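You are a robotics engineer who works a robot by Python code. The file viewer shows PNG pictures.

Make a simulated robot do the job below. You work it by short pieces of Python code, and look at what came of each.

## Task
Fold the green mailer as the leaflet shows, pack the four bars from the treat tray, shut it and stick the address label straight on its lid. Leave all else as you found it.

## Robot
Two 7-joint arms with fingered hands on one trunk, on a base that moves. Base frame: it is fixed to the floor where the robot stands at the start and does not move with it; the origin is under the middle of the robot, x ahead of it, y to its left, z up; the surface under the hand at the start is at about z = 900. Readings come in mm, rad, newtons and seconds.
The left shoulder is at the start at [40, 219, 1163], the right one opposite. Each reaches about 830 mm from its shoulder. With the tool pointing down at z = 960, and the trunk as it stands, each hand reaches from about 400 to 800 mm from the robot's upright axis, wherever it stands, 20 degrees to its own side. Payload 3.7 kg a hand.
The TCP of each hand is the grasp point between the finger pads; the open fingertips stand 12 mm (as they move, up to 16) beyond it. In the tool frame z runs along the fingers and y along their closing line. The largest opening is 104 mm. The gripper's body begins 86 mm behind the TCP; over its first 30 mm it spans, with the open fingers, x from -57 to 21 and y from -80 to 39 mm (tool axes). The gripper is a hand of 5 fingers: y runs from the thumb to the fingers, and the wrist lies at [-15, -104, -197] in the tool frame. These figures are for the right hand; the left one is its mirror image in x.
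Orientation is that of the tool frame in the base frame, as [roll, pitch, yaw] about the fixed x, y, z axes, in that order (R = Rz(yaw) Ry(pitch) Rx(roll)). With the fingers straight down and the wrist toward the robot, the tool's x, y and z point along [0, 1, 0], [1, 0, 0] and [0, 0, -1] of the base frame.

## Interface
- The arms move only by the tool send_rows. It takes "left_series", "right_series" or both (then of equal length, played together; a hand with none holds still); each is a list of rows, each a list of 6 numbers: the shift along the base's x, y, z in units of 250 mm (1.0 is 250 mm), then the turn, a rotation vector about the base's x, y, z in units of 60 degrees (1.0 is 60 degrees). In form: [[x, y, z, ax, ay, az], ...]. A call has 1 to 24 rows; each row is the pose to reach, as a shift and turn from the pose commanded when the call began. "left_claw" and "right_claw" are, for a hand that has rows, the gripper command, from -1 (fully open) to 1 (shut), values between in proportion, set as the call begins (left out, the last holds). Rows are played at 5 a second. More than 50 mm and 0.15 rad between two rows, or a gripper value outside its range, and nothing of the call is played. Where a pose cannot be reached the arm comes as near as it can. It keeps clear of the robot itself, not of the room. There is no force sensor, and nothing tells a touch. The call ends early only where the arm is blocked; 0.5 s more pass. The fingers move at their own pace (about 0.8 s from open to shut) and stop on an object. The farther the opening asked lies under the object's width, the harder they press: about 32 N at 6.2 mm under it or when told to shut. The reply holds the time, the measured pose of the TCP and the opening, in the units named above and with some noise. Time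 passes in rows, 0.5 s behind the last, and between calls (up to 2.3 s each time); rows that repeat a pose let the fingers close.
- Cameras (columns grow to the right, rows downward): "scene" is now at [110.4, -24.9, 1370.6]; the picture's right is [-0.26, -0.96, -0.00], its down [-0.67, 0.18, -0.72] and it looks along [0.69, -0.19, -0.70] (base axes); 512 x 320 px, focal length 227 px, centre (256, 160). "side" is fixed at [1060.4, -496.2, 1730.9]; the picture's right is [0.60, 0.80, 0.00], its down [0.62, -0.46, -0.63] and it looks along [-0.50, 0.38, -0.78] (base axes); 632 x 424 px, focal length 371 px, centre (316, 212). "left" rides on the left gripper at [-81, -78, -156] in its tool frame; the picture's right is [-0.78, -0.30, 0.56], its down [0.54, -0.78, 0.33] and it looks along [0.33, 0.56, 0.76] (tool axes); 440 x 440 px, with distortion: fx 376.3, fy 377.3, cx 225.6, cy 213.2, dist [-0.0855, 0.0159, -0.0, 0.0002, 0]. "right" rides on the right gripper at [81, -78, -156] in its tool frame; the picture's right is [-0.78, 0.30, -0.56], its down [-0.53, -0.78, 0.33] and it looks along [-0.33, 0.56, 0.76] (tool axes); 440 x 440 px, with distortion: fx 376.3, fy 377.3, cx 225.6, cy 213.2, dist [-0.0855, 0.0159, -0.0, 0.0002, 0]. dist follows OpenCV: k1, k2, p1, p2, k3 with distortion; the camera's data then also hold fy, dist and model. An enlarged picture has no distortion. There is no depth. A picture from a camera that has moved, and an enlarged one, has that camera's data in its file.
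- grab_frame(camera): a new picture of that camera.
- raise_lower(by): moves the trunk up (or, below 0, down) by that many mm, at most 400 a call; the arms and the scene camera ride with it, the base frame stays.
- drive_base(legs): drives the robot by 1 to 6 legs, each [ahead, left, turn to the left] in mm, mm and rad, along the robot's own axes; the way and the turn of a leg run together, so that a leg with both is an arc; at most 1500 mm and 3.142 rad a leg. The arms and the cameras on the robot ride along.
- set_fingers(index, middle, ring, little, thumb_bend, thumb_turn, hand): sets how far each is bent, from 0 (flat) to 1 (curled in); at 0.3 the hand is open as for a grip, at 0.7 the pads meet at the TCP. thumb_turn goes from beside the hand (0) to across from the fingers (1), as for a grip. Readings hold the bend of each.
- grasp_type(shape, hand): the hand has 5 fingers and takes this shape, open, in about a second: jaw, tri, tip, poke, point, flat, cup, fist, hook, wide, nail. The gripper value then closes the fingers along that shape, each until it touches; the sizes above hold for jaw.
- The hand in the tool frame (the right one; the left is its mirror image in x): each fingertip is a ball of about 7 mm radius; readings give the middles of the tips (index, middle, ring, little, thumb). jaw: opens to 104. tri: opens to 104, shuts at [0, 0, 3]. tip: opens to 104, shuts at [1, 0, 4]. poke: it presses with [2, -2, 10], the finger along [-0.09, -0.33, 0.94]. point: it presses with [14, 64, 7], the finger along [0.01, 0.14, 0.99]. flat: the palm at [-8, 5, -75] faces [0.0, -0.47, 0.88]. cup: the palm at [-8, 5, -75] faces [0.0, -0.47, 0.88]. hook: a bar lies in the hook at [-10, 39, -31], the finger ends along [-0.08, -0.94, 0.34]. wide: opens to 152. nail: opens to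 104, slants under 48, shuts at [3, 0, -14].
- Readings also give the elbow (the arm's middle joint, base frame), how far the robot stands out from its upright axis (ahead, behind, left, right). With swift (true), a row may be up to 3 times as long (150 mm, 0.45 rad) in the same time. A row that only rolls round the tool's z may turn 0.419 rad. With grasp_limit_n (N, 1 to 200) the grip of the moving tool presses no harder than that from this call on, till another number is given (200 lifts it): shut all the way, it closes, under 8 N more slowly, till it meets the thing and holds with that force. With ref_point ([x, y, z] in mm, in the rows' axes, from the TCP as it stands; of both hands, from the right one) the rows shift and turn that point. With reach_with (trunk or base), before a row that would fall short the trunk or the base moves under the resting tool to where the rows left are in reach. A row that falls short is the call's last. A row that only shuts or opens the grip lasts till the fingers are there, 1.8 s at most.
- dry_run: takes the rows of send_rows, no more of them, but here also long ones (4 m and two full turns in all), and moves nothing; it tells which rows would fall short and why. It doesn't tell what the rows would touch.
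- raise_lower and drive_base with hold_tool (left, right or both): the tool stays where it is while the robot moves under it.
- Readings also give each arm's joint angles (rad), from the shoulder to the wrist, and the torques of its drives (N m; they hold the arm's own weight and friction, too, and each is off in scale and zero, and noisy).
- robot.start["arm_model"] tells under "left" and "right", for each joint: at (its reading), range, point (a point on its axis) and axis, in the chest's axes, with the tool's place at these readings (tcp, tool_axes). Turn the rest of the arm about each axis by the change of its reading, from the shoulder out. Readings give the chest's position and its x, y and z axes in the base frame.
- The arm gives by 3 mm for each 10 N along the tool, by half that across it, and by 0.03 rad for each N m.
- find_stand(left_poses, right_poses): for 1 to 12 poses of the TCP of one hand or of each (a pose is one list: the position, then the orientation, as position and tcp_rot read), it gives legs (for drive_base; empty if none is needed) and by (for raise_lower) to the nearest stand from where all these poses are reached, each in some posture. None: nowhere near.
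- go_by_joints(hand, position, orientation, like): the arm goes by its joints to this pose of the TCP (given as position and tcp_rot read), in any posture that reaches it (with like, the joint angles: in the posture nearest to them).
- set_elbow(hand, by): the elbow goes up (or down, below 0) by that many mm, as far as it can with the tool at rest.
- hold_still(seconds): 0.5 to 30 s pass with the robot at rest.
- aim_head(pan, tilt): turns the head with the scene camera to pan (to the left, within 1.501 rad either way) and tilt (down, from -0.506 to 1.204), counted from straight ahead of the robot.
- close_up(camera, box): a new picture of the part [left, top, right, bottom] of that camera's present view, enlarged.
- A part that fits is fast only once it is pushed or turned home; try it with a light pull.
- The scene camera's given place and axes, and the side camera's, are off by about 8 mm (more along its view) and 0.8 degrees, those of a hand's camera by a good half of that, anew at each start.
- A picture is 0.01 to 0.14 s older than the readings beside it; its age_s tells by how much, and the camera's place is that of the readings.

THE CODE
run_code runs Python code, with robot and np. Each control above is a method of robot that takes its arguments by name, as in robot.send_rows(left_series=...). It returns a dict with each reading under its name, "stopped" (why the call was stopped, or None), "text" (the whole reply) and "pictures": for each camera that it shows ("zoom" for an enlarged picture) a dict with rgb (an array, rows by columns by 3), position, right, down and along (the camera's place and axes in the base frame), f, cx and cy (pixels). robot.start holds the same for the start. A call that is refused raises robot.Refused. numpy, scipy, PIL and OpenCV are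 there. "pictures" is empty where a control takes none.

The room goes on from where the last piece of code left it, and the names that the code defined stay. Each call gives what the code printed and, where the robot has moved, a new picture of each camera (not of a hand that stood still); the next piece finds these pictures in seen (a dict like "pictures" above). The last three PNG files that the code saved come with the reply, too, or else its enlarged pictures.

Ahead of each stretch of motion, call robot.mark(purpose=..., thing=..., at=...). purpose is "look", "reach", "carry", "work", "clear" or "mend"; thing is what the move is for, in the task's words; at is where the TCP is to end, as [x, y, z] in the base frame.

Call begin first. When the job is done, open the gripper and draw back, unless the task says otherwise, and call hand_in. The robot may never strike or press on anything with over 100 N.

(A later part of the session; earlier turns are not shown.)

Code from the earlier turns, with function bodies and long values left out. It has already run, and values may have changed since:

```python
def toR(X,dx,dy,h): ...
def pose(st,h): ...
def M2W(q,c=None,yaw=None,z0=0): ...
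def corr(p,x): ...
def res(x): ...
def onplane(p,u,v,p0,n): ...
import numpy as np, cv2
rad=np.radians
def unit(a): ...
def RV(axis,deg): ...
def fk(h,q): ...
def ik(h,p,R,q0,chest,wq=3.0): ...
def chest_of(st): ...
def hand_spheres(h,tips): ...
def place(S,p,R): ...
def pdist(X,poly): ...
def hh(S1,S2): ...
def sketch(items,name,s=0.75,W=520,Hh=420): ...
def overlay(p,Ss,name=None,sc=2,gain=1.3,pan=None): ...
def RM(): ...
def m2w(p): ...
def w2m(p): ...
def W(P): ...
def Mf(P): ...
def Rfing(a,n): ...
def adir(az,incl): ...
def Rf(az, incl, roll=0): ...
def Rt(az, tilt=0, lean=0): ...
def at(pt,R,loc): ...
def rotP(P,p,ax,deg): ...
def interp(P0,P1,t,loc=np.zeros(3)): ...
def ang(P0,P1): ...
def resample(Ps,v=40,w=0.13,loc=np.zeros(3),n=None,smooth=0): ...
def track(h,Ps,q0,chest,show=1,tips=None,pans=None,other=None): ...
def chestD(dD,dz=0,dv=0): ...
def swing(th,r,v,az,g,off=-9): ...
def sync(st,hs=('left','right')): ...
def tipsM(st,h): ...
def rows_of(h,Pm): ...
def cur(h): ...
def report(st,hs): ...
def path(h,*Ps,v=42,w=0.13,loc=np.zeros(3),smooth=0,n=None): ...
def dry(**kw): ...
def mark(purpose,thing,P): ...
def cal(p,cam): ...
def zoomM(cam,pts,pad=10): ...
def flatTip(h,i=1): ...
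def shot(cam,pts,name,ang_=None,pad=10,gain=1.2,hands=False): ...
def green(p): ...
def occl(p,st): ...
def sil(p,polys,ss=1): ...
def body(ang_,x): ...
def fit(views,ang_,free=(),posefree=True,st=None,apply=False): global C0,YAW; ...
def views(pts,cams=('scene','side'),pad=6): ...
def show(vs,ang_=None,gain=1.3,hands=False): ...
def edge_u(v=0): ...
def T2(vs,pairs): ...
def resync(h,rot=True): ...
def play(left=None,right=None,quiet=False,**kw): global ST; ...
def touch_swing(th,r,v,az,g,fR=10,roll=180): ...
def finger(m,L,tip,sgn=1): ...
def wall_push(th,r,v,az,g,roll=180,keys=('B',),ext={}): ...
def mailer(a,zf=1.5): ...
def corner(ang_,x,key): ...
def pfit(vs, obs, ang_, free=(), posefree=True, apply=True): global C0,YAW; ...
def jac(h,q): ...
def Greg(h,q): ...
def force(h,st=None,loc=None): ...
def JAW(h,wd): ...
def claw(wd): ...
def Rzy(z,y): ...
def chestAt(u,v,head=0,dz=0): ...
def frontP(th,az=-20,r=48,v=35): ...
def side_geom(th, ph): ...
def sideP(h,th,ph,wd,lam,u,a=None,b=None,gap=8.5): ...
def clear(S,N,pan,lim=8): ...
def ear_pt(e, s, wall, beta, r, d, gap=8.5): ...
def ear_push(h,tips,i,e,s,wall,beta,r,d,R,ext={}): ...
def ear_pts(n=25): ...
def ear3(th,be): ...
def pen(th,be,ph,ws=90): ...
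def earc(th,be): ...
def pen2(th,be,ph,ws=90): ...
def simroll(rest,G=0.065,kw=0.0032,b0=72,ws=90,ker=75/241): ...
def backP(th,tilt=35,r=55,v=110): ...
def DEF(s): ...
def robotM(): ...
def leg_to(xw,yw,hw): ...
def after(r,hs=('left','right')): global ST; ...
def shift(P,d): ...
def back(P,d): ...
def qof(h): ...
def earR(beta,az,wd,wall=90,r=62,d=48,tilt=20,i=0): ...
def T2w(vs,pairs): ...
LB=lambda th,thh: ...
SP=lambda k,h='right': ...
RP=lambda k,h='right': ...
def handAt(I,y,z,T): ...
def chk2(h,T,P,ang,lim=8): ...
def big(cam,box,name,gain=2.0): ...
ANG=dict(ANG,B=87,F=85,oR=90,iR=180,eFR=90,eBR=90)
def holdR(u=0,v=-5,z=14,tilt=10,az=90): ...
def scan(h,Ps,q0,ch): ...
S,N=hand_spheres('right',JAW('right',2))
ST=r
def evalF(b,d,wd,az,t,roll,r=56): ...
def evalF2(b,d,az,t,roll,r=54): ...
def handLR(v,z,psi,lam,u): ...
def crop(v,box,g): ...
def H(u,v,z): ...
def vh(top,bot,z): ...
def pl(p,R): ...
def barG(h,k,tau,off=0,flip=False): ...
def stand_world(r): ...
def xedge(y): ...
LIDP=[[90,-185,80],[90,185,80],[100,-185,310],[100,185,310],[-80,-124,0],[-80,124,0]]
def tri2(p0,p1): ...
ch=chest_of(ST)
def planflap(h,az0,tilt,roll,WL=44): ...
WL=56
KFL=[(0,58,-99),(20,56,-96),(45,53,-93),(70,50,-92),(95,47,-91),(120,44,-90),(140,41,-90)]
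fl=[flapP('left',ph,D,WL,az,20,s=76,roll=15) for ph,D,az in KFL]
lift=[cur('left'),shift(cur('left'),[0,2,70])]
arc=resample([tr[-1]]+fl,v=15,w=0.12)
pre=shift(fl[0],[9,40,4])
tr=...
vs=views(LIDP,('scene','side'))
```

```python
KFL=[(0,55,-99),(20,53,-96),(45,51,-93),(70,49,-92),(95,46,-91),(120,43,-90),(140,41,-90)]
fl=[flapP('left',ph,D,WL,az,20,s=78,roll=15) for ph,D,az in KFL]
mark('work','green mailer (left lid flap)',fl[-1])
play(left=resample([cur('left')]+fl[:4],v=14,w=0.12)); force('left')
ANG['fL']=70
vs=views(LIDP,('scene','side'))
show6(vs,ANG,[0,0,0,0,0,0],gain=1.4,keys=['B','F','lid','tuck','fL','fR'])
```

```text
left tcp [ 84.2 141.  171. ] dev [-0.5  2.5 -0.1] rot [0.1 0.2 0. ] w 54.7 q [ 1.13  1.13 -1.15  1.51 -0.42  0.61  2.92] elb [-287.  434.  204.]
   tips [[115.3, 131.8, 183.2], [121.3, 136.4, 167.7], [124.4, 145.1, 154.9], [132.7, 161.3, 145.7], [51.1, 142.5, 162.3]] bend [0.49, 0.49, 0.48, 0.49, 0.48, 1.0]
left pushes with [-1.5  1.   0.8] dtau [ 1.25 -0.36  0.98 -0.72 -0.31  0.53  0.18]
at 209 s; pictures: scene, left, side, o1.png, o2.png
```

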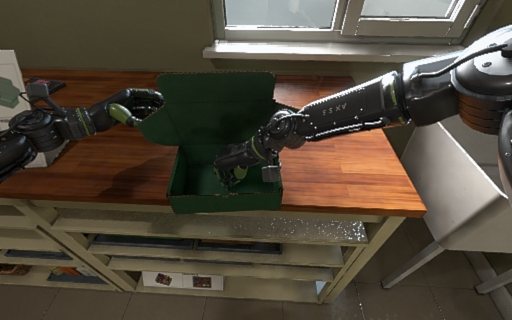

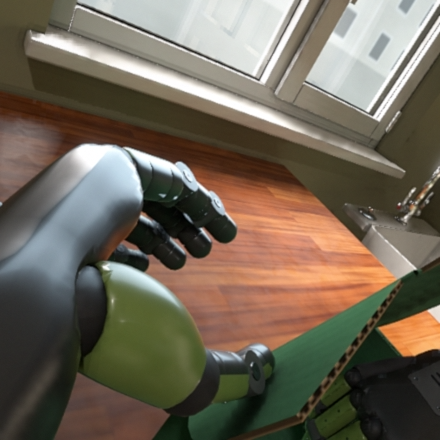

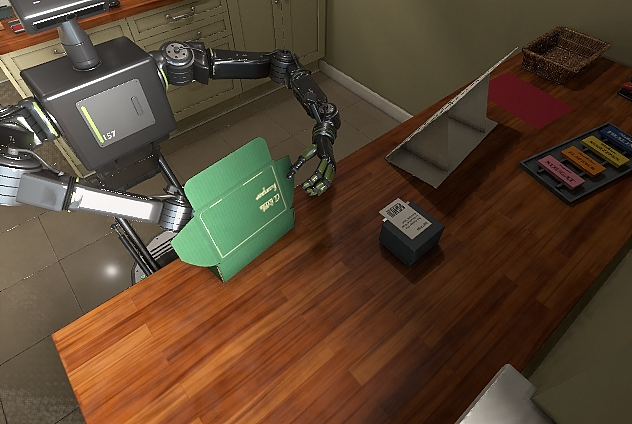

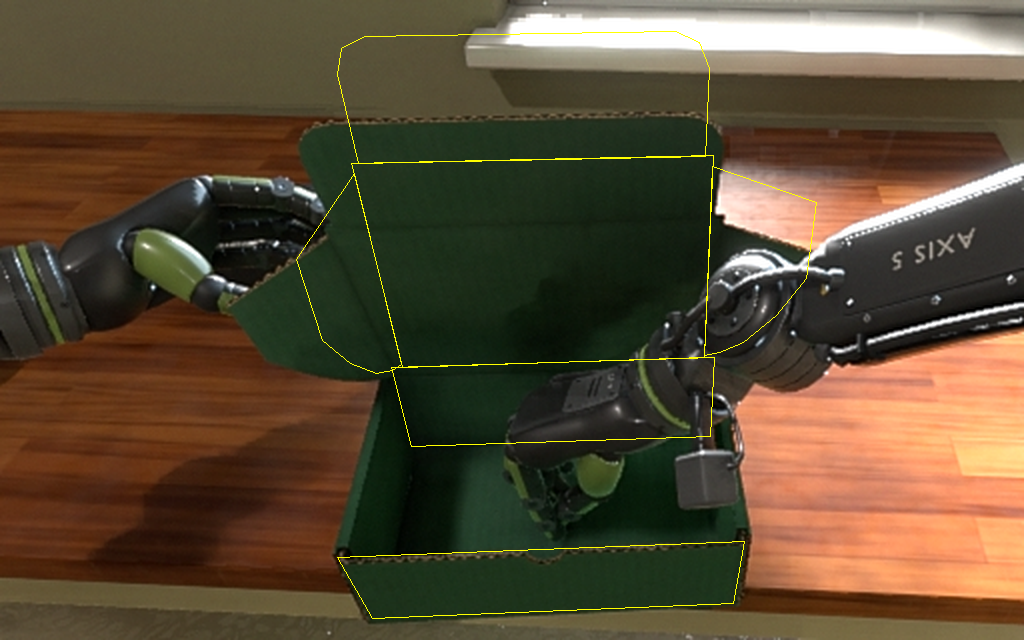

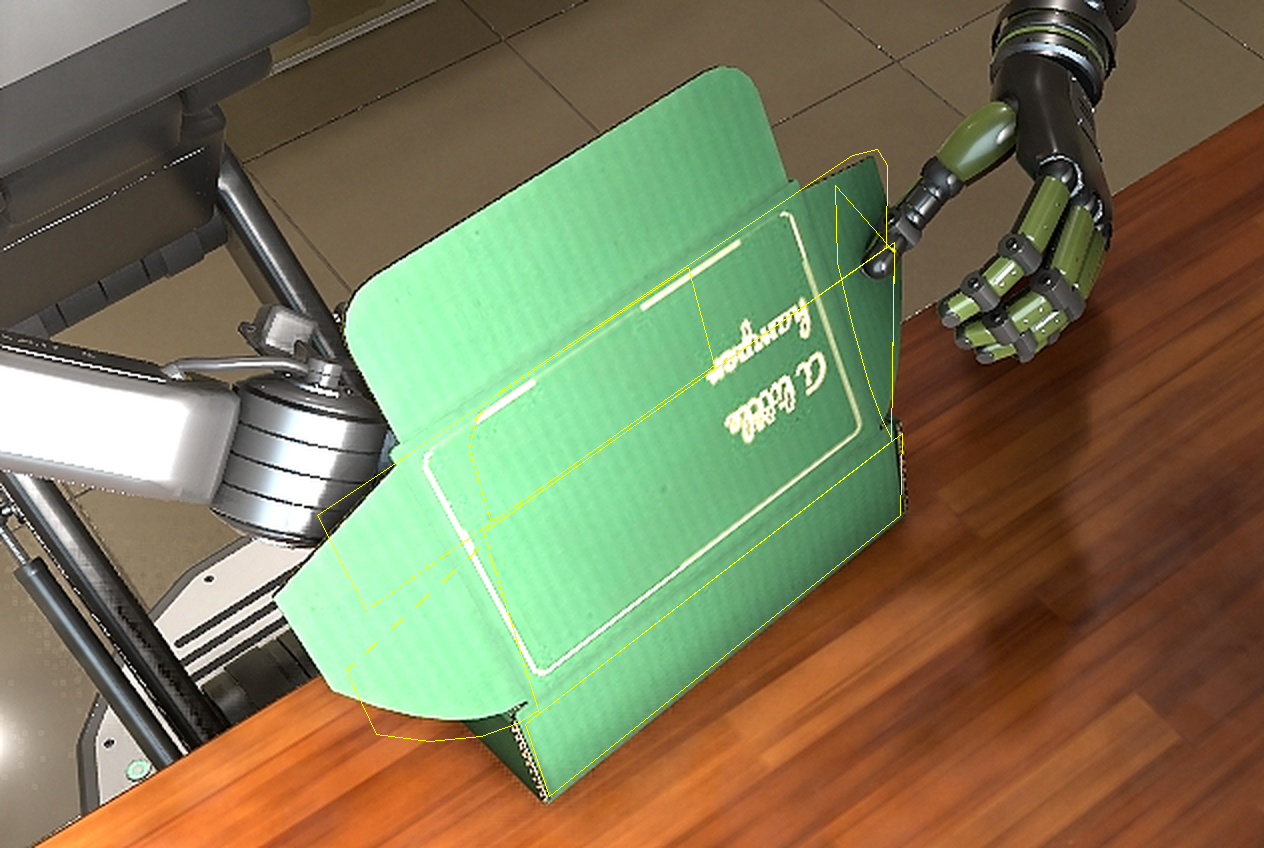

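```python
obs=[(0,('fL',2),(229,310)),(0,('lid',2),(329,228)),(0,('lid',1),(724,216)),(0,('F',2),(336,559)),(0,('F',1),(745,543)),(0,('base',0),(738,606)),(0,('base',3),(369,620)),(0,('lid',3),(398,371)),
(1,('fL',2),(873,156)),(1,('fR',2),(275,598)),(1,('fR',3),(330,690)),(1,('base',1),(546,800)),(1,('base',2),(906,514)),(1,('lid',1),(392,452)),(1,('lid',2),(794,180))]
ANG.update(B=90,lid=18,fL=35)
a=pfit(vs,obs,ANG,free=('lid','fL','fR')); ANG.update(a); print(ANG)
show6(vs,ANG,[0,0,0,0,0,0],gain=1.4,keys=['B','F','lid','tuck','fL','fR'])
report(ST,['left','right'])
Hh,es,no=lidframe(); th=np.array(tipsM(ST,'left'))[4]; ph=rad(ANG['fL']); al=np.array([0,1,0])*np.cos(ph)-no*np.sin(ph); m=np.array([0,1,0])*np.sin(ph)+no*np.cos(ph)
d_=th-Hh-np.array([0,112.5,0]); print('thumb s,D,gap',np.round([d_@es,d_@al,d_@m],1))
print(chk('right',2,Mf(pose(ST,'right')),ANG,15))
```

```text
shift [-0.63  0.11  0.16] {'lid': 17.3, 'fL': 24.9, 'fR': 5.9} res [1.7 0.6 1.5 0.8 0.6 1.  0.7 1.3 0.9 0.6 1.8 0.7 1.4 0.1 1.3]
C0 [ 461.5 -311.9] yaw 9.72
{'B': 90, 'eBR': 90, 'fR': 5.9, 'F': 84.9, 'eFR': 90, 'eFL': 90, 'oR': 90, 'iR': 180, 'lid': 17.3, 'eBL': 90, 'oL': 90, 'iL': 180, 'fL': 24.9, 'tuck': 0}
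left tcp [ 85.2 140.6 171. ] dev [-0.5  2.5 -0.1] rot [0.1 0.2 0. ] w 54.7 q [ 1.13  1.13 -1.15  1.51 -0.42  0.61  2.92] elb [-285.  434.  204.]
   tips [[116.3, 131.3, 183.2], [122.3, 135.9, 167.7], [125.5, 144.7, 154.9], [133.8, 160.8, 145.7], [52.2, 142.2, 162.3]] bend [0.49, 0.49, 0.48, 0.49, 0.48, 1.0]
right tcp [-6.5 -3.7 14.1] dev [-1.7 -0.2  5.6] rot [-0.1  0.   0.4] w 0.0 q [ 1.92  0.19 -2.32  1.53 -0.2   0.31  2.  ] elb [-168. -332.  357.]
   tips [[-12.7, -1.6, 10.7], [6.3, -2.1, 12.2], [21.0, -6.5, 14.2], [35.8, -8.7, 27.1], [-3.1, -0.5, 15.5]] bend [0.72, 0.71, 0.71, 0.71, 0.76, 1.0]
thumb s,D,gap [87.2 27.6 11.2]
['base:thT -1', 'lid:wrist 8', 'tuck:wrist 11', 'fR:wrist 1', 'table:thT 2']
at 209 s; pictures: o1.png, o2.png
```

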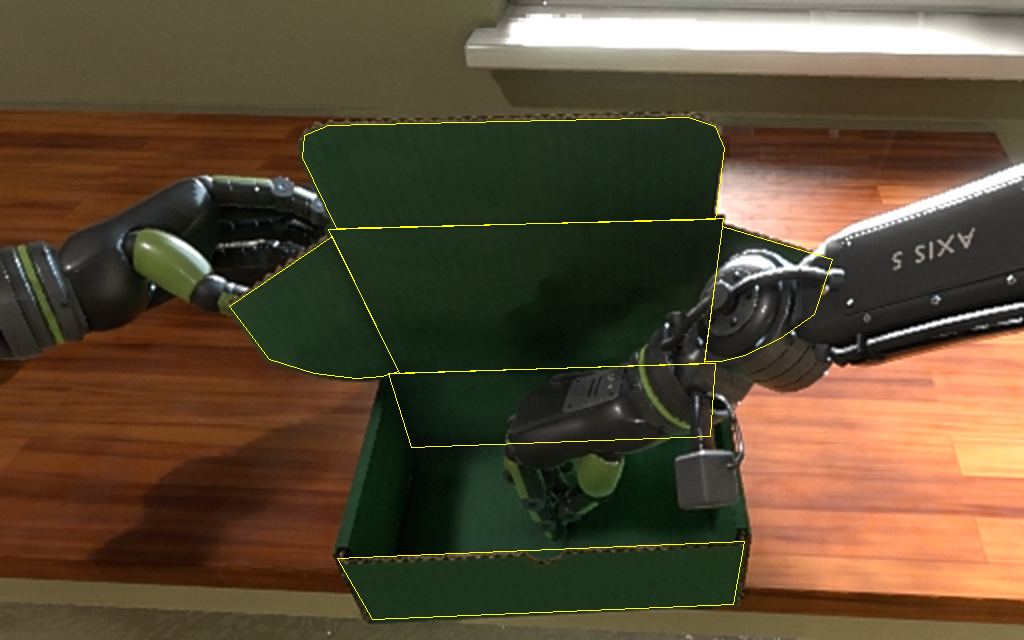

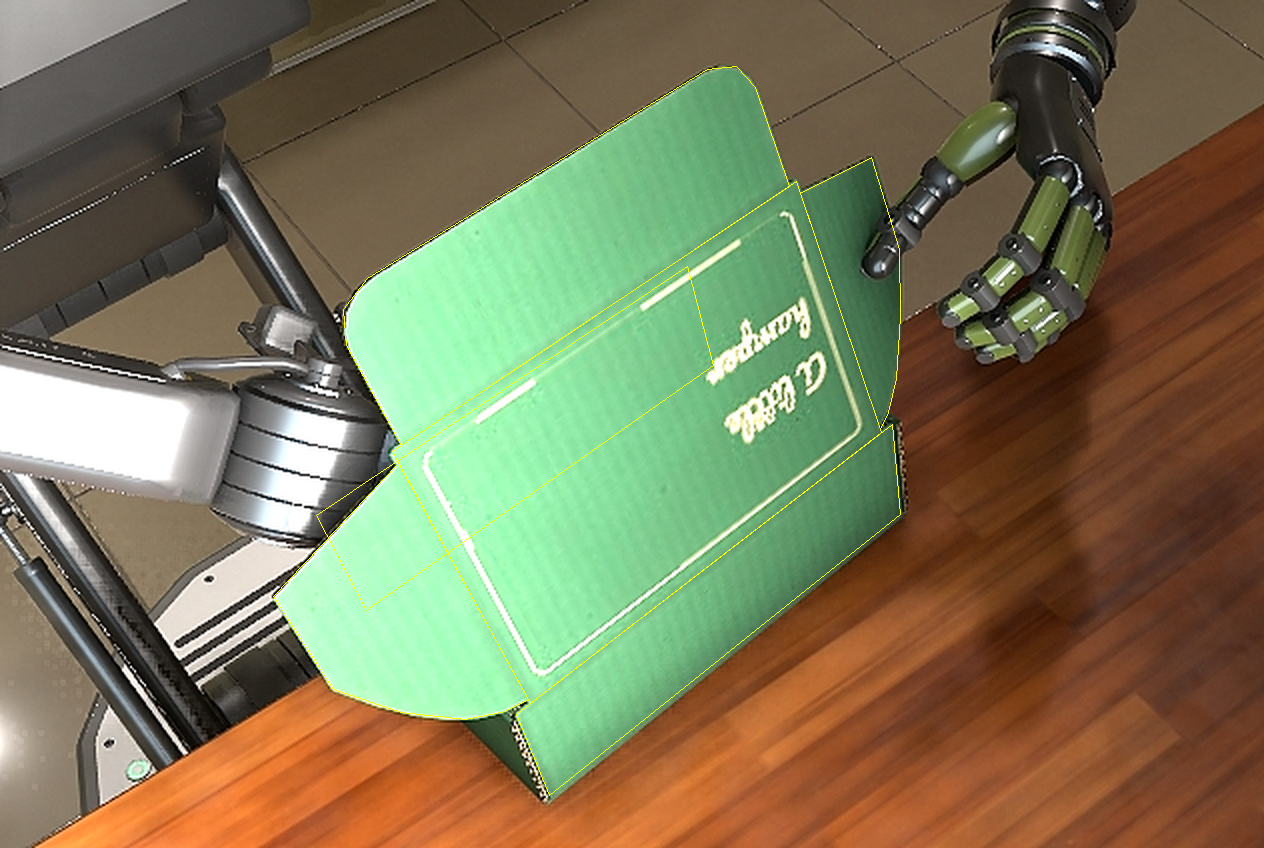

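```python
KFL=[(28,54,-94,90,17),(46,55,-92,90,17),(66,53,-91,90,15),(88,50,-90,90,10),(114,46,-90,89,6),(140,43,-90,88,5)]
fl=[flapP('left',ph,D,WL,az,20,s=82,roll=15,a=dict(B=B_,lid=l_)) for ph,D,az,B_,l_ in KFL]
HRS=place(S,*Mf(pose(ST,'right'))); SW=hand_spheres('left',JAW('left',WL))[0]
for k,P in zip(KFL,fl): print(k,np.round(P[0]),chk('left',WL,P,dict(ANG,fL=k[0],B=k[3],lid=k[4]),8),round(hh(place(SW,*P),HRS)))
print(scan('left',fl,qof('left'),chest_of(ST))[0])
play(left=resample([cur('left')]+fl[:3],v=13,w=0.12)); force('left')
ANG.update(fL=66,lid=15)
vs=views(LIDP,('scene','side'))
show6(vs,ANG,[0,0,0,0,0,0],gain=1.4,keys=['B','F','lid','tuck','fL','fR'])
```

```text
(28, 54, -94, 90, 17) [ 73. 164. 163.] ['fL:thT -0'] 144
(46, 55, -92, 90, 17) [ 58. 158. 159.] ['fL:thT -0'] 134
(66, 53, -91, 90, 15) [ 50. 144. 158.] ['fL:thT 0'] 119
(88, 50, -90, 90, 10) [ 51. 125. 162.] ['fL:thT -0'] 103
(114, 46, -90, 89, 6) [ 63. 104. 168.] ['fL:thT -0'] 89
(140, 43, -90, 88, 5) [ 78.  87. 170.] ['fL:thT -0'] 82
0.20(j7@0)
left tcp [ 48.4 145.5 158.2] dev [-1.2  1.9  0.5] rot [-0.2  0.3 -0. ] w 62.4 q [ 1.01  1.24 -1.11  1.67 -0.34  0.52  2.85] elb [-318.  453.  205.]
   tips [[79.7, 136.9, 170.4], [85.6, 141.5, 154.9], [88.6, 150.2, 142.0], [96.6, 166.5, 132.7], [7.3, 147.9, 145.5]] bend [0.49, 0.49, 0.48, 0.49, 0.44, 1.0]
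left pushes with [2.  2.8 0.9] dtau [ 1.09  0.25  1.86 -2.84 -0.25 -0.31  0.06]
at 210 s; pictures: scene, left, side, o1.png, o2.png
```

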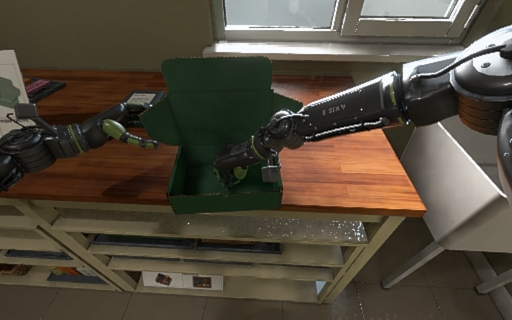

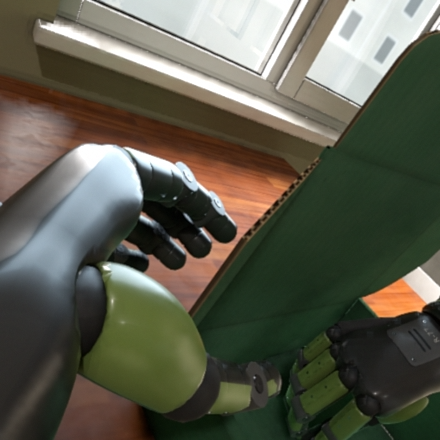

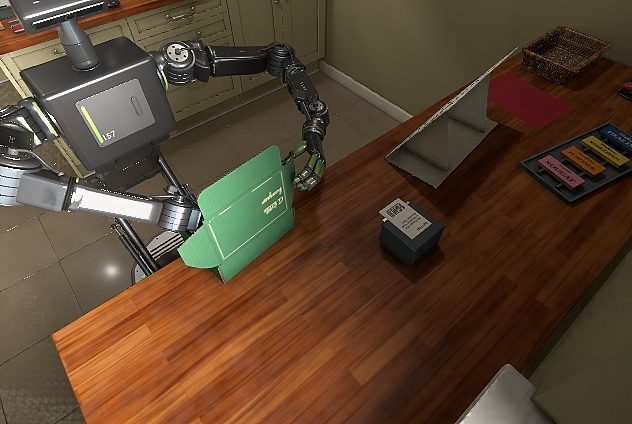

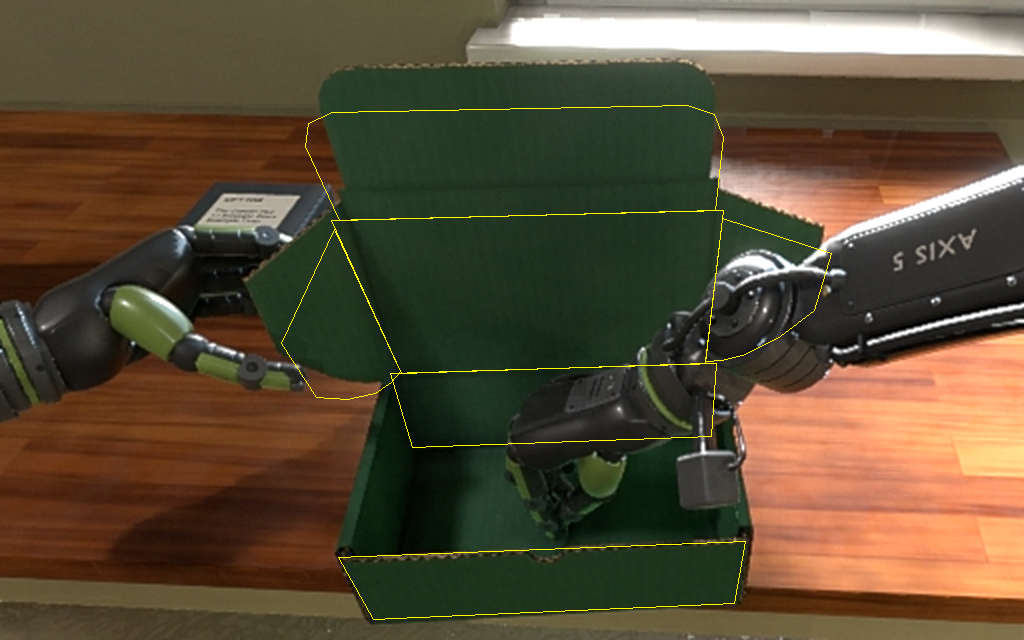

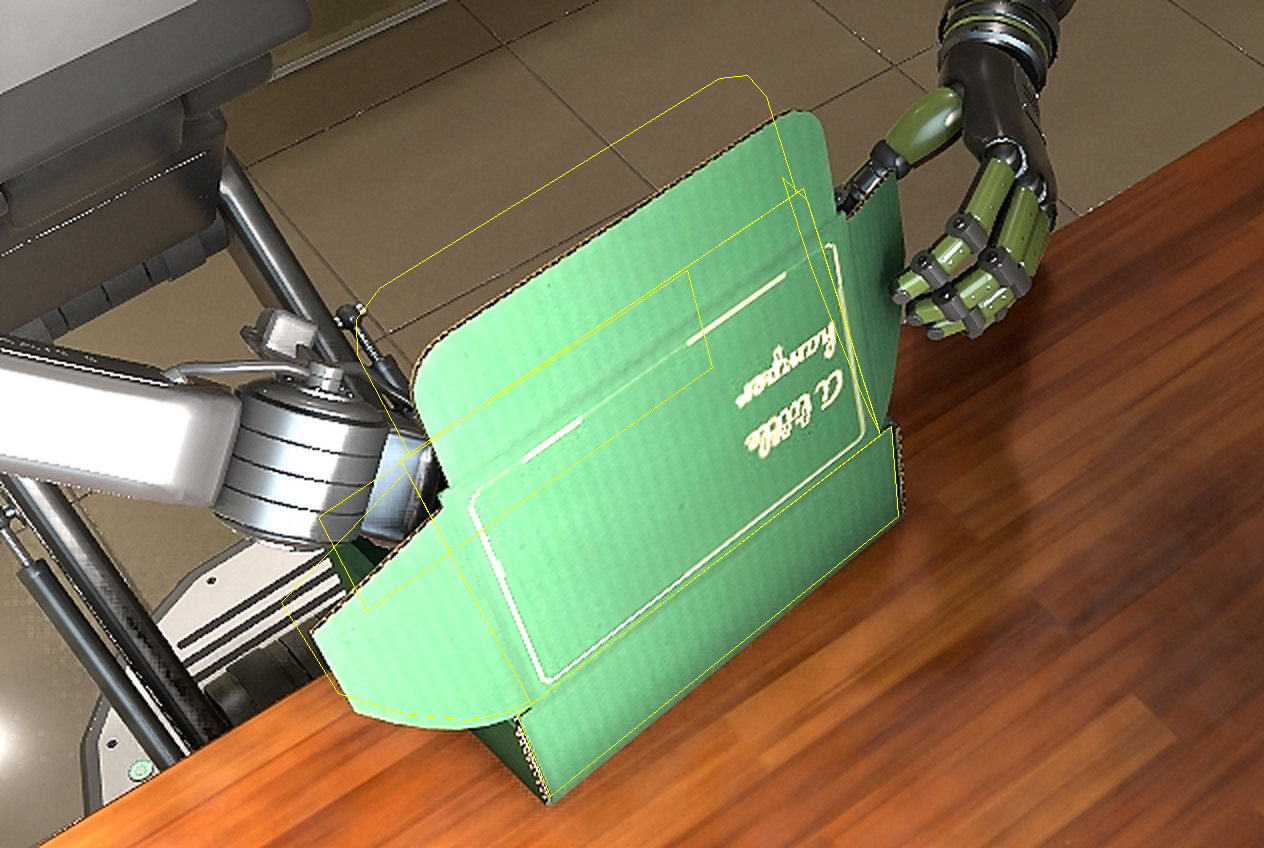

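```python
obs=[(0,('fL',2),(246,277)),(0,('lid',2),(342,190)),(0,('lid',1),(717,178)),(0,('fR',2),(823,227)),(0,('F',2),(338,559)),(0,('F',1),(748,543)),(0,('base',0),(741,606)),(0,('base',3),(371,620)),(0,('lid',3),(402,370)),
(1,('fL',2),(891,174)),(1,('fR',2),(311,636)),(1,('fR',3),(355,711)),(1,('base',1),(549,803)),(1,('base',2),(906,516)),(1,('lid',1),(440,497)),(1,('lid',2),(839,213))]
ANG.update(B=88,lid=6,fL=35)
a=pfit(vs,obs,ANG,free=('lid','fL','fR')); ANG.update(a); print(ANG)
show6(vs,ANG,[0,0,0,0,0,0],gain=1.4,keys=['B','F','lid','tuck','fL','fR'])
report(ST,['left','right']); print(np.round(mailer(ANG)['fL']).tolist())
```

```text
shift [ 1.06 -0.85  0.22] {'lid': 7.3, 'fL': 32.0, 'fR': 5.7} res [2.5 0.7 1.1 1.3 1.5 2.  2.3 0.6 0.3 2.2 1.6 0.6 1.4 1.7 1.9 2.8]
C0 [ 462.6 -312.6] yaw 9.94
{'B': 88, 'eBR': 90, 'fR': 5.7, 'F': 84.9, 'eFR': 90, 'eFL': 90, 'oR': 90, 'iR': 180, 'lid': 7.3, 'eBL': 90, 'oL': 90, 'iL': 180, 'fL': 32.0, 'tuck': 0}
left tcp [ 47.9 146.2 158.2] dev [-1.2  1.9  0.5] rot [-0.2  0.3 -0. ] w 62.4 q [ 1.01  1.24 -1.11  1.67 -0.34  0.52  2.85] elb [-317.  455.  205.]
   tips [[79.1, 137.4, 170.4], [85.1, 142.0, 154.9], [88.1, 150.7, 142.0], [96.2, 167.0, 132.7], [6.8, 148.8, 145.5]] bend [0.49, 0.49, 0.48, 0.49, 0.44, 1.0]
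right tcp [-7.8 -3.  12.8] dev [-1.9 -0.4  4.3] rot [-0.1  0.   0.3] w 0.0 q [ 1.92  0.19 -2.32  1.53 -0.2   0.31  2.  ] elb [-169. -332.  358.]
   tips [[-14.0, -0.8, 9.4], [5.0, -1.5, 10.9], [19.6, -6.0, 12.9], [34.5, -8.2, 25.8], [-4.4, 0.2, 14.2]] bend [0.71, 0.71, 0.71, 0.71, 0.76, 1.0]
[[82.0, 112.0, 82.0], [69.0, 112.0, 226.0], [34.0, 171.0, 199.0], [40.0, 171.0, 143.0], [52.0, 155.0, 114.0], [66.0, 137.0, 91.0], [76.0, 122.0, 83.0]]
at 210 s; pictures: o1.png, o2.png
```

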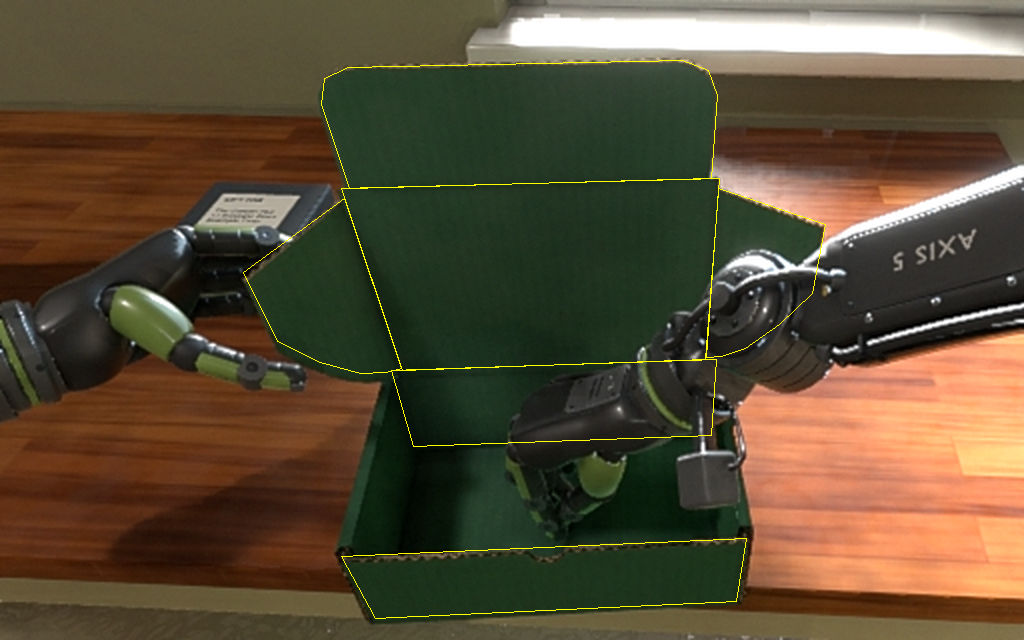

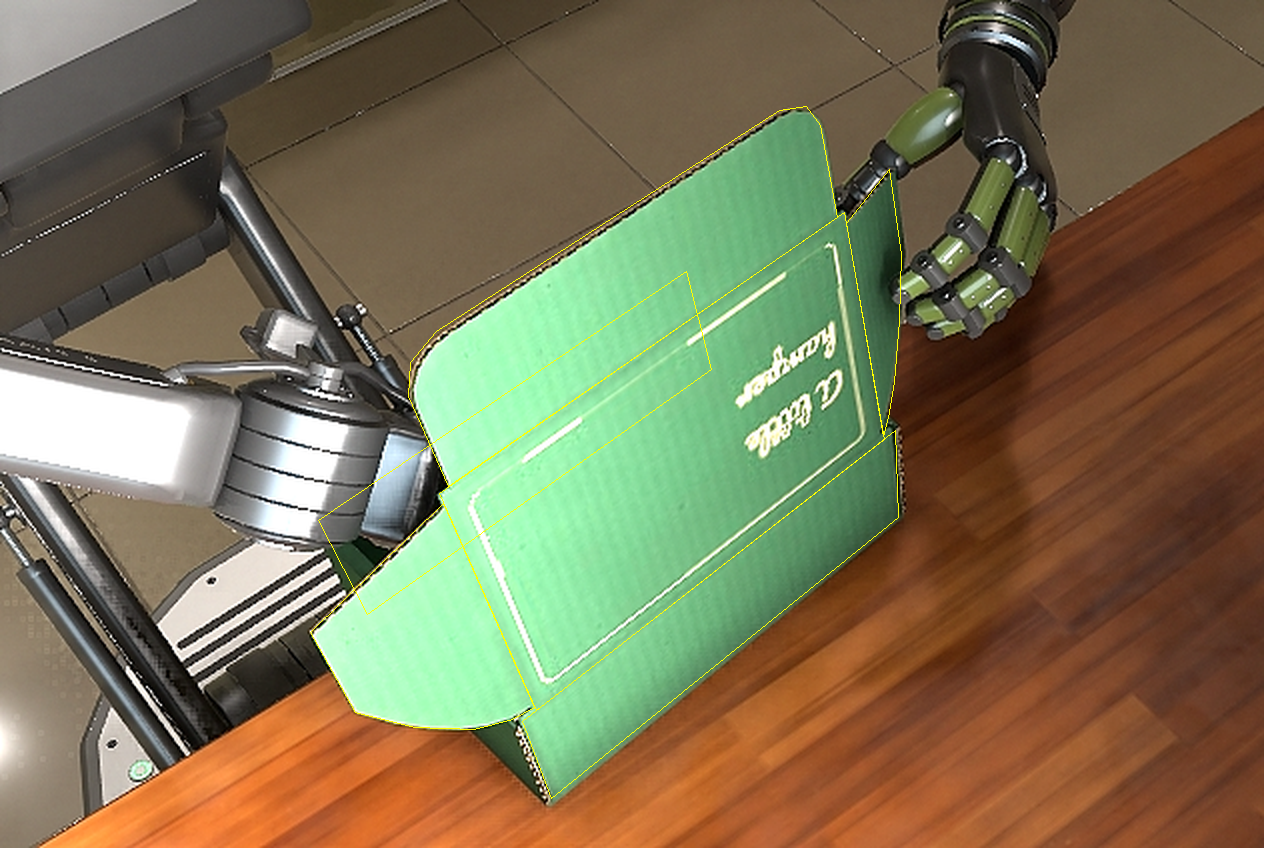

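```python
WL=50
KFL=[(33,49,-93,88,8),(50,48,-92,89,11),(70,46,-91,89,11),(92,43,-90,89,7),(116,41,-90,88,4),(138,39,-90,88,4)]
fl=[flapP('left',ph,D,WL,az,20,s=88,roll=12,a=dict(B=B_,lid=l_)) for ph,D,az,B_,l_ in KFL]
SW=hand_spheres('left',JAW('left',WL))[0]
for k,P in zip(KFL,fl): print(k,np.round(P[0]),chk('left',WL,P,dict(ANG,fL=k[0],B=k[3],lid=k[4]),12))
loop=resample([cur('left'),(np.array([50,182,164.]),fl[0][1]),(np.array([66,192,168.]),fl[0][1]),(np.array([84,184,171.]),fl[0][1]),shift(fl[0],[6,4,0])],v=22,smooth=1)
print([chk('left',WL,P,ANG,10) for P in loop],scan('left',loop+fl,qof('left'),chest_of(ST))[0],leaf_clear('left',loop))
mark('mend','green mailer (left lid flap)',fl[3])
play(left=loop,left_claw=claw(WL),quiet=True)
mark('work','green mailer (left lid flap)',fl[-1])
play(left=resample([cur('left')]+fl[:4],v=12,w=0.12)); force('left')
ANG.update(fL=92,lid=7,B=89)
vs=views(LIDP,('scene','side'))
show6(vs,ANG,[0,0,0,0,0,0],gain=1.4,keys=['B','F','lid','tuck','fL','fR'])
```

```text
(33, 49, -93, 88, 8) [ 86. 160. 173.] ['fL:thT 0']
(50, 48, -92, 89, 11) [ 67. 152. 169.] ['fL:thT 0']
(70, 46, -91, 89, 11) [ 58. 139. 167.] ['fL:thT -0']
(92, 43, -90, 89, 7) [ 61. 123. 171.] ['lid:idxT 12', 'fL:thT 0']
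(116, 41, -90, 88, 4) [ 70. 105. 174.] ['fL:thT -0']
(138, 39, -90, 88, 4) [ 78.  92. 175.] ['fL:thT 0']
[[], [], ['fL:thT 10'], ['fL:thT 9'], ['fL:thT 5']] 0.18(j7@0) [181, 168, 152, 145, 151]
left tcp [ 60.4 124.4 170.8] dev [-0.2  1.6  0. ] rot [-0.3  0.1 -0.2] w 51.1 q [ 1.2   1.22 -1.3   1.7  -0.39  0.41  2.98] elb [-303.  453.  225.]
   tips [[90.9, 116.3, 180.7], [93.5, 121.8, 166.1], [97.9, 129.8, 152.2], [103.6, 146.8, 141.5], [27.4, 124.1, 163.2]] bend [0.51, 0.51, 0.51, 0.51, 0.51, 1.0]
left pushes with [1.4 1.8 1.6] dtau [ 1.61  0.14  1.76 -2.03 -0.3  -0.13  0.17]
at 214 s; pictures: scene, left, side, o1.png, o2.png
```

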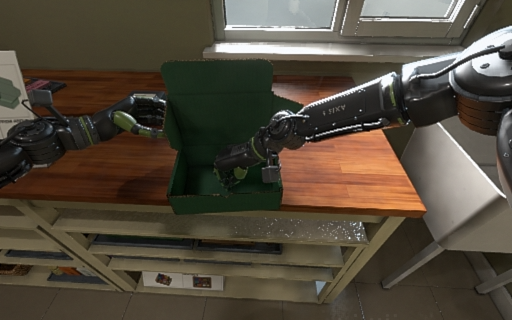

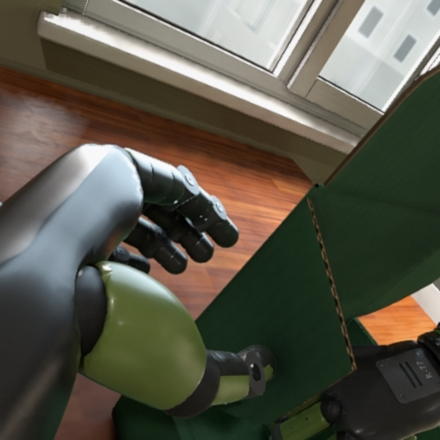

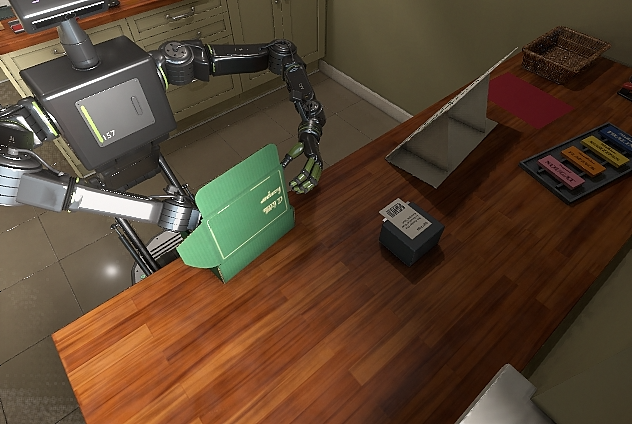

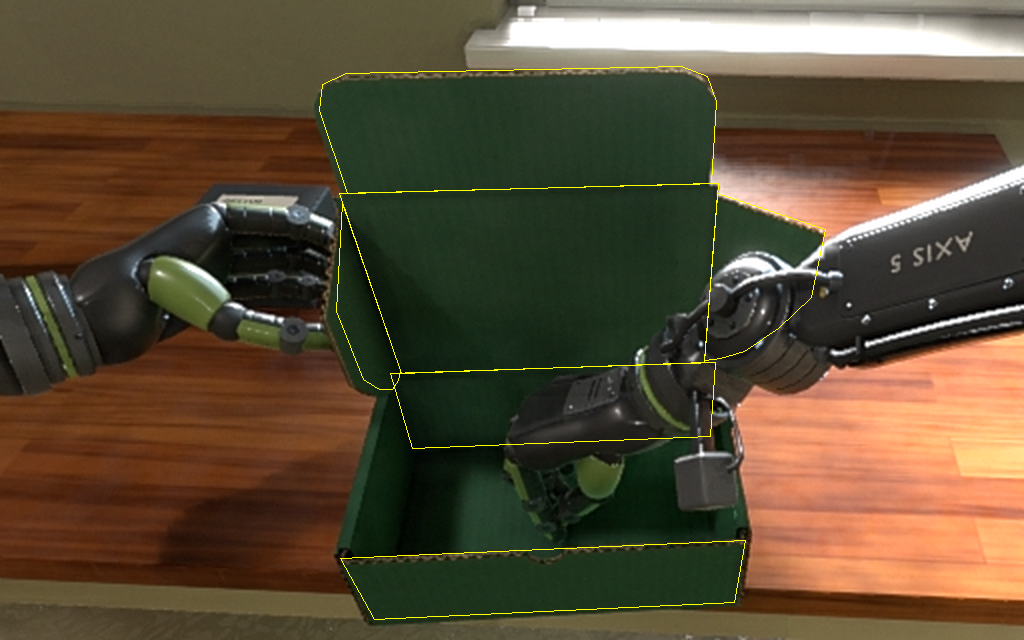

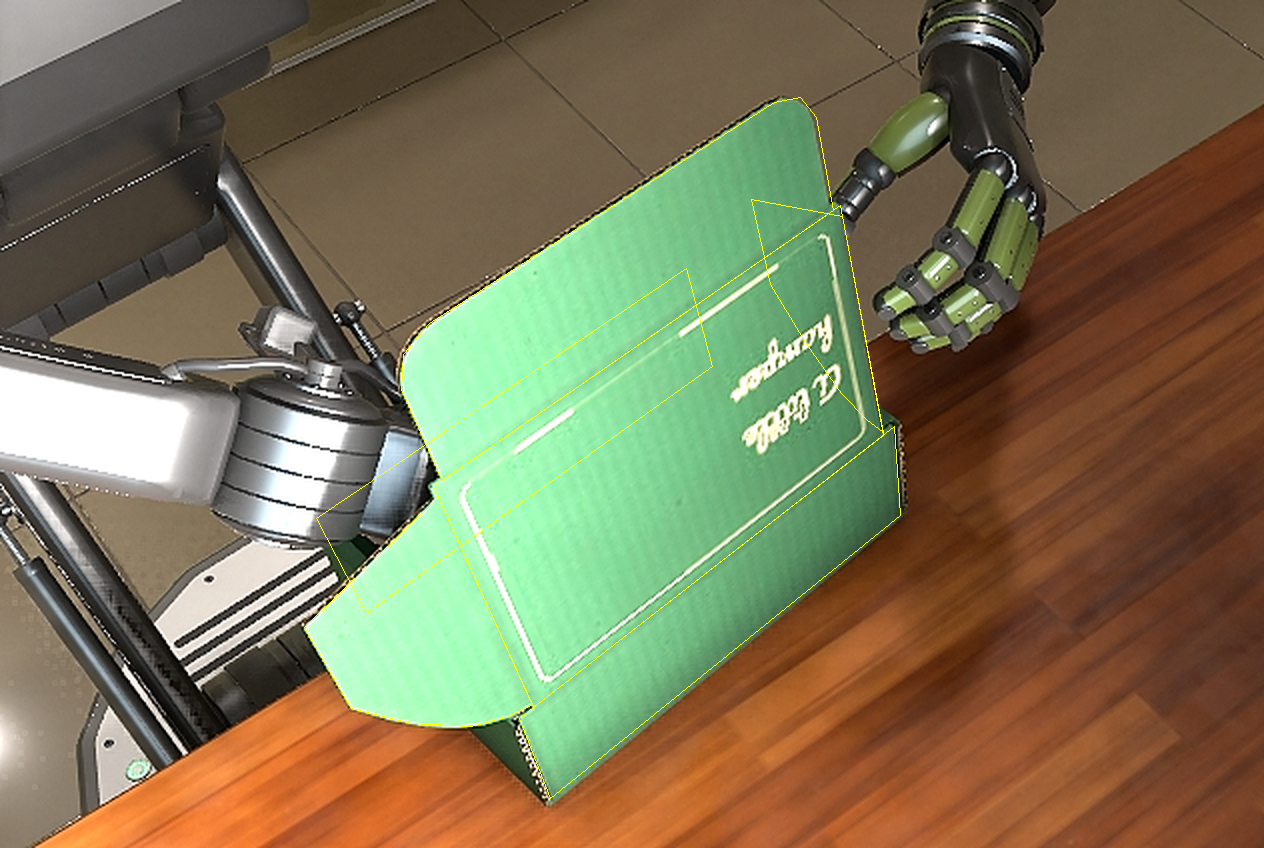

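```python
KFL=[(114,42,-90,89,6,16),(138,41,-90,89,6,17)]
fl=[flapP('left',ph,D,WL,az,20,s=88,roll=ro,a=dict(B=B_,lid=l_)) for ph,D,az,B_,l_,ro in KFL]
Hh,es,no=lidframe(dict(B=89,lid=6)); PS=(Hh+90*es-1.5*no+np.array([0,77,0]),fl[-1][1])
print([np.round(P[0]) for P in fl+[PS]],chk('left',6,PS,dict(ANG,fL=176,B=89,lid=6),8))
play(left=resample([cur('left')]+fl,v=12,w=0.12))
big('left',[150,150,440,440],'a.png',1.8)
play(left=path('left',PS,n=3)+[PS,PS],left_claw=1.0); force('left')
ANG.update(fL=172,lid=6,B=89)
vs=views(LIDP,('scene','side'))
show6(vs,ANG,[0,0,0,0,0,0],gain=1.5,keys=['B','F','lid','tuck','fL','fR'])
```

```text
[array([ 63., 106., 174.]), array([ 71.,  90., 175.]), array([ 72.,  77., 169.])] ['lid:idxT -2', 'fL:thT 1']
left tcp [ 68.3  91.5 174.6] dev [-2.3  1.5 -0.5] rot [0.1 0.3 0.2] w 50.2 q [ 1.28  1.14 -1.38  1.7  -0.29  0.35  2.84] elb [-281.  438.  223.]
   tips [[97.6, 82.6, 186.8], [101.5, 88.1, 172.5], [107.2, 96.1, 159.0], [114.1, 113.0, 149.0], [36.8, 91.4, 165.9]] bend [0.51, 0.51, 0.51, 0.51, 0.5, 1.0]
left tcp [ 69.2  80.2 169.3] dev [-2.3  3.2  0.3] rot [0.1 0.4 0.2] w 28.3 q [ 1.31  1.12 -1.44  1.7  -0.22  0.31  2.76] elb [-273.  436.  227.]
   tips [[83.4, 72.5, 177.4], [83.8, 79.5, 161.3], [87.6, 87.7, 148.3], [93.6, 103.4, 138.8], [35.3, 80.8, 159.2]] bend [0.62, 0.66, 0.67, 0.67, 0.54, 1.0]
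left pushes with [2.1 2.5 1.1] dtau [ 0.66  0.51  1.89 -2.79 -0.32 -0.18  0.12]
at 216 s; pictures: scene, left, side, a.png, o1.png, o2.png
```

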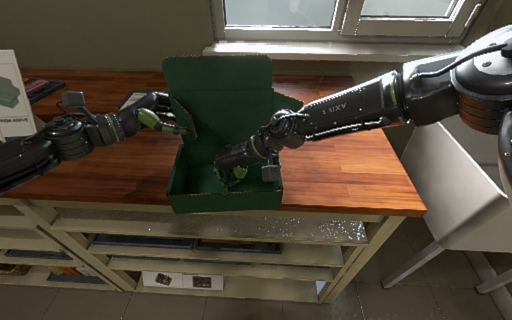

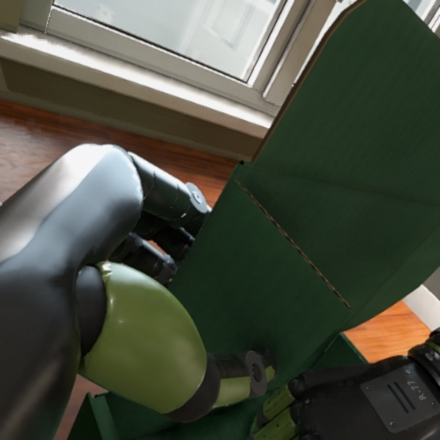

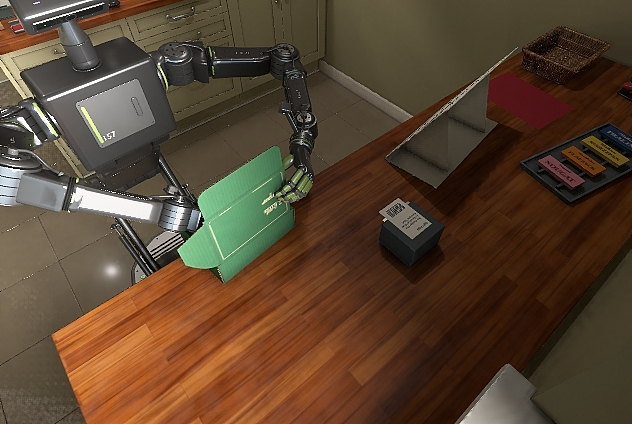

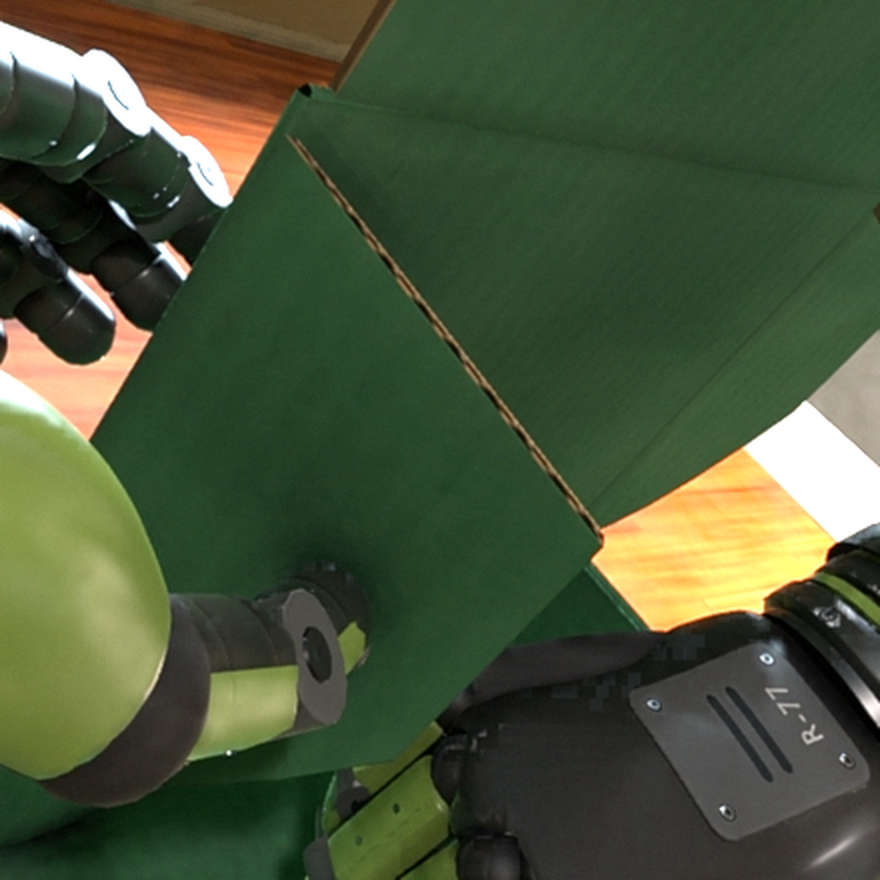

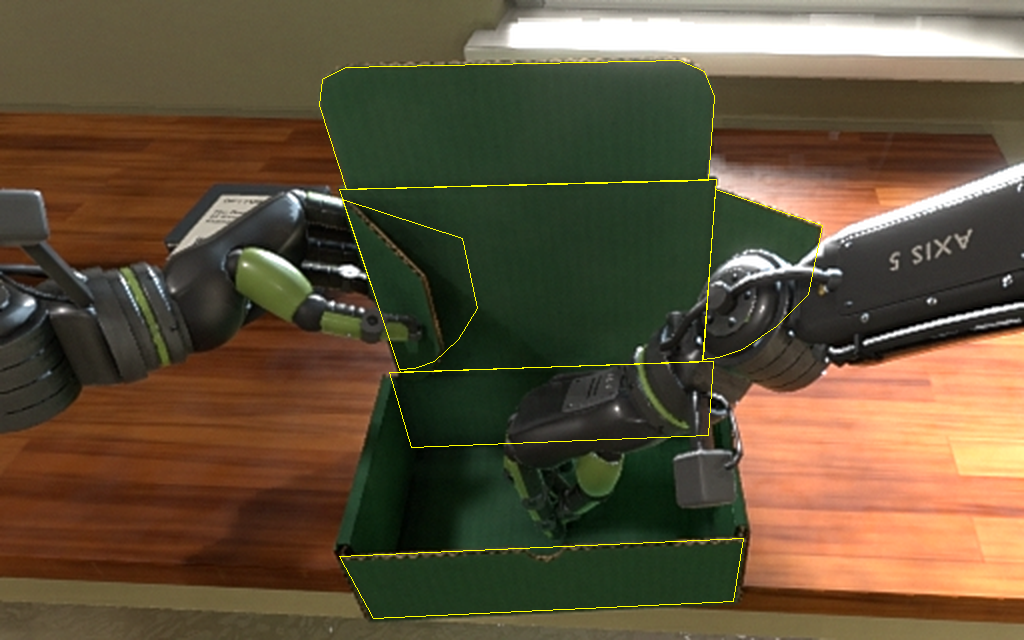

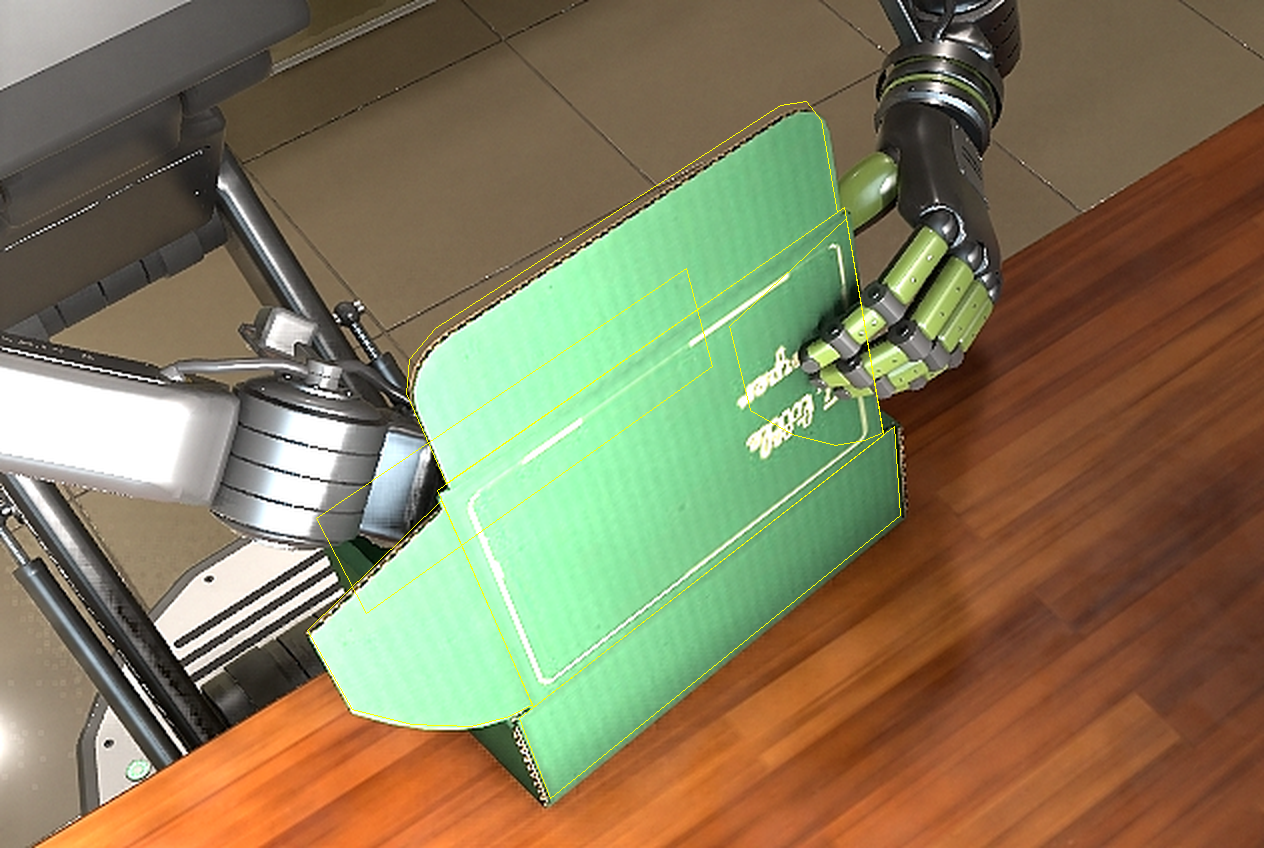

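```python
obs=[(0,('fL',2),(427,276)),(0,('fL',3),(441,349)),(0,('lid',2),(342,189)),(0,('lid',1),(716,178)),(0,('fR',2),(822,227)),(0,('F',2),(338,558)),(0,('F',1),(745,541)),(0,('base',0),(738,604)),(0,('base',3),(371,620)),
(1,('fR',2),(311,637)),(1,('fR',3),(354,712)),(1,('base',1),(548,804)),(1,('base',2),(906,516)),(1,('lid',1),(441,499)),(1,('lid',2),(842,215))]
ANG.update(B=88,lid=6,fL=140)
a=pfit(vs,obs,ANG,free=('lid','fL','fR'),apply=False)
vl=views([[75,112,230],[75,112,90],[20,50,200],[20,50,130]],('left',),pad=25)
show6([vs[0],vl[0]],a,[0,0,0,0,0,0],gain=1.8,keys=['lid','tuck','fL'])
print(ST['left_fingertips'],ST['text'][-600:])
```

```text
shift [ 0.04 -0.79  0.08] {'lid': 6.4, 'fL': 135.2, 'fR': 6.0} res [1.3 1.1 0.9 0.5 1.8 1.3 1.3 1.7 0.7 1.1 0.8 1.6 1.6 1.8 3.1]
[[-5.8, 16.5, 4.5], [11.1, 11.9, 3.4], [26.6, 11.2, 0.2], [42.0, 12.9, -11.3], [-0.4, -35.3, 2.9]] .0, 2.5], [-27.4, 3.1, 0.3], [-42.4, 5.9, -12.3], [-2.6, 4.0, -0.9]]
right_joint angles: [1.923, 0.188, -2.321, 1.532, -0.204, 0.312, 2.005]
right_joint torques: [11.68, 0.0, 3.52, -1.82, -0.23, -0.17, -0.07]
right_elbow: [354.6, -667.0, 1255.9]
left joints allow a turn about the tool's z of: [1.92, -0.175]
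trunk travel left (down, up): [-400.0, 71.0]
robot x, y, heading: [-11.1, -444.8, 0.113]
stands out: [608.0, 344.0, 565.0, 335.0]
chest position: [-12.6, -443.7, 1160.8]
chest axes: [[0.9932, 0.1162, -0.0016], [-0.1162, 0.9932, -0.0016], [0.0014, 0.0018, 1.0]]
head pan, tilt: [0.002, 0.778]
at 216 s; pictures: o1.png, o2.png
```

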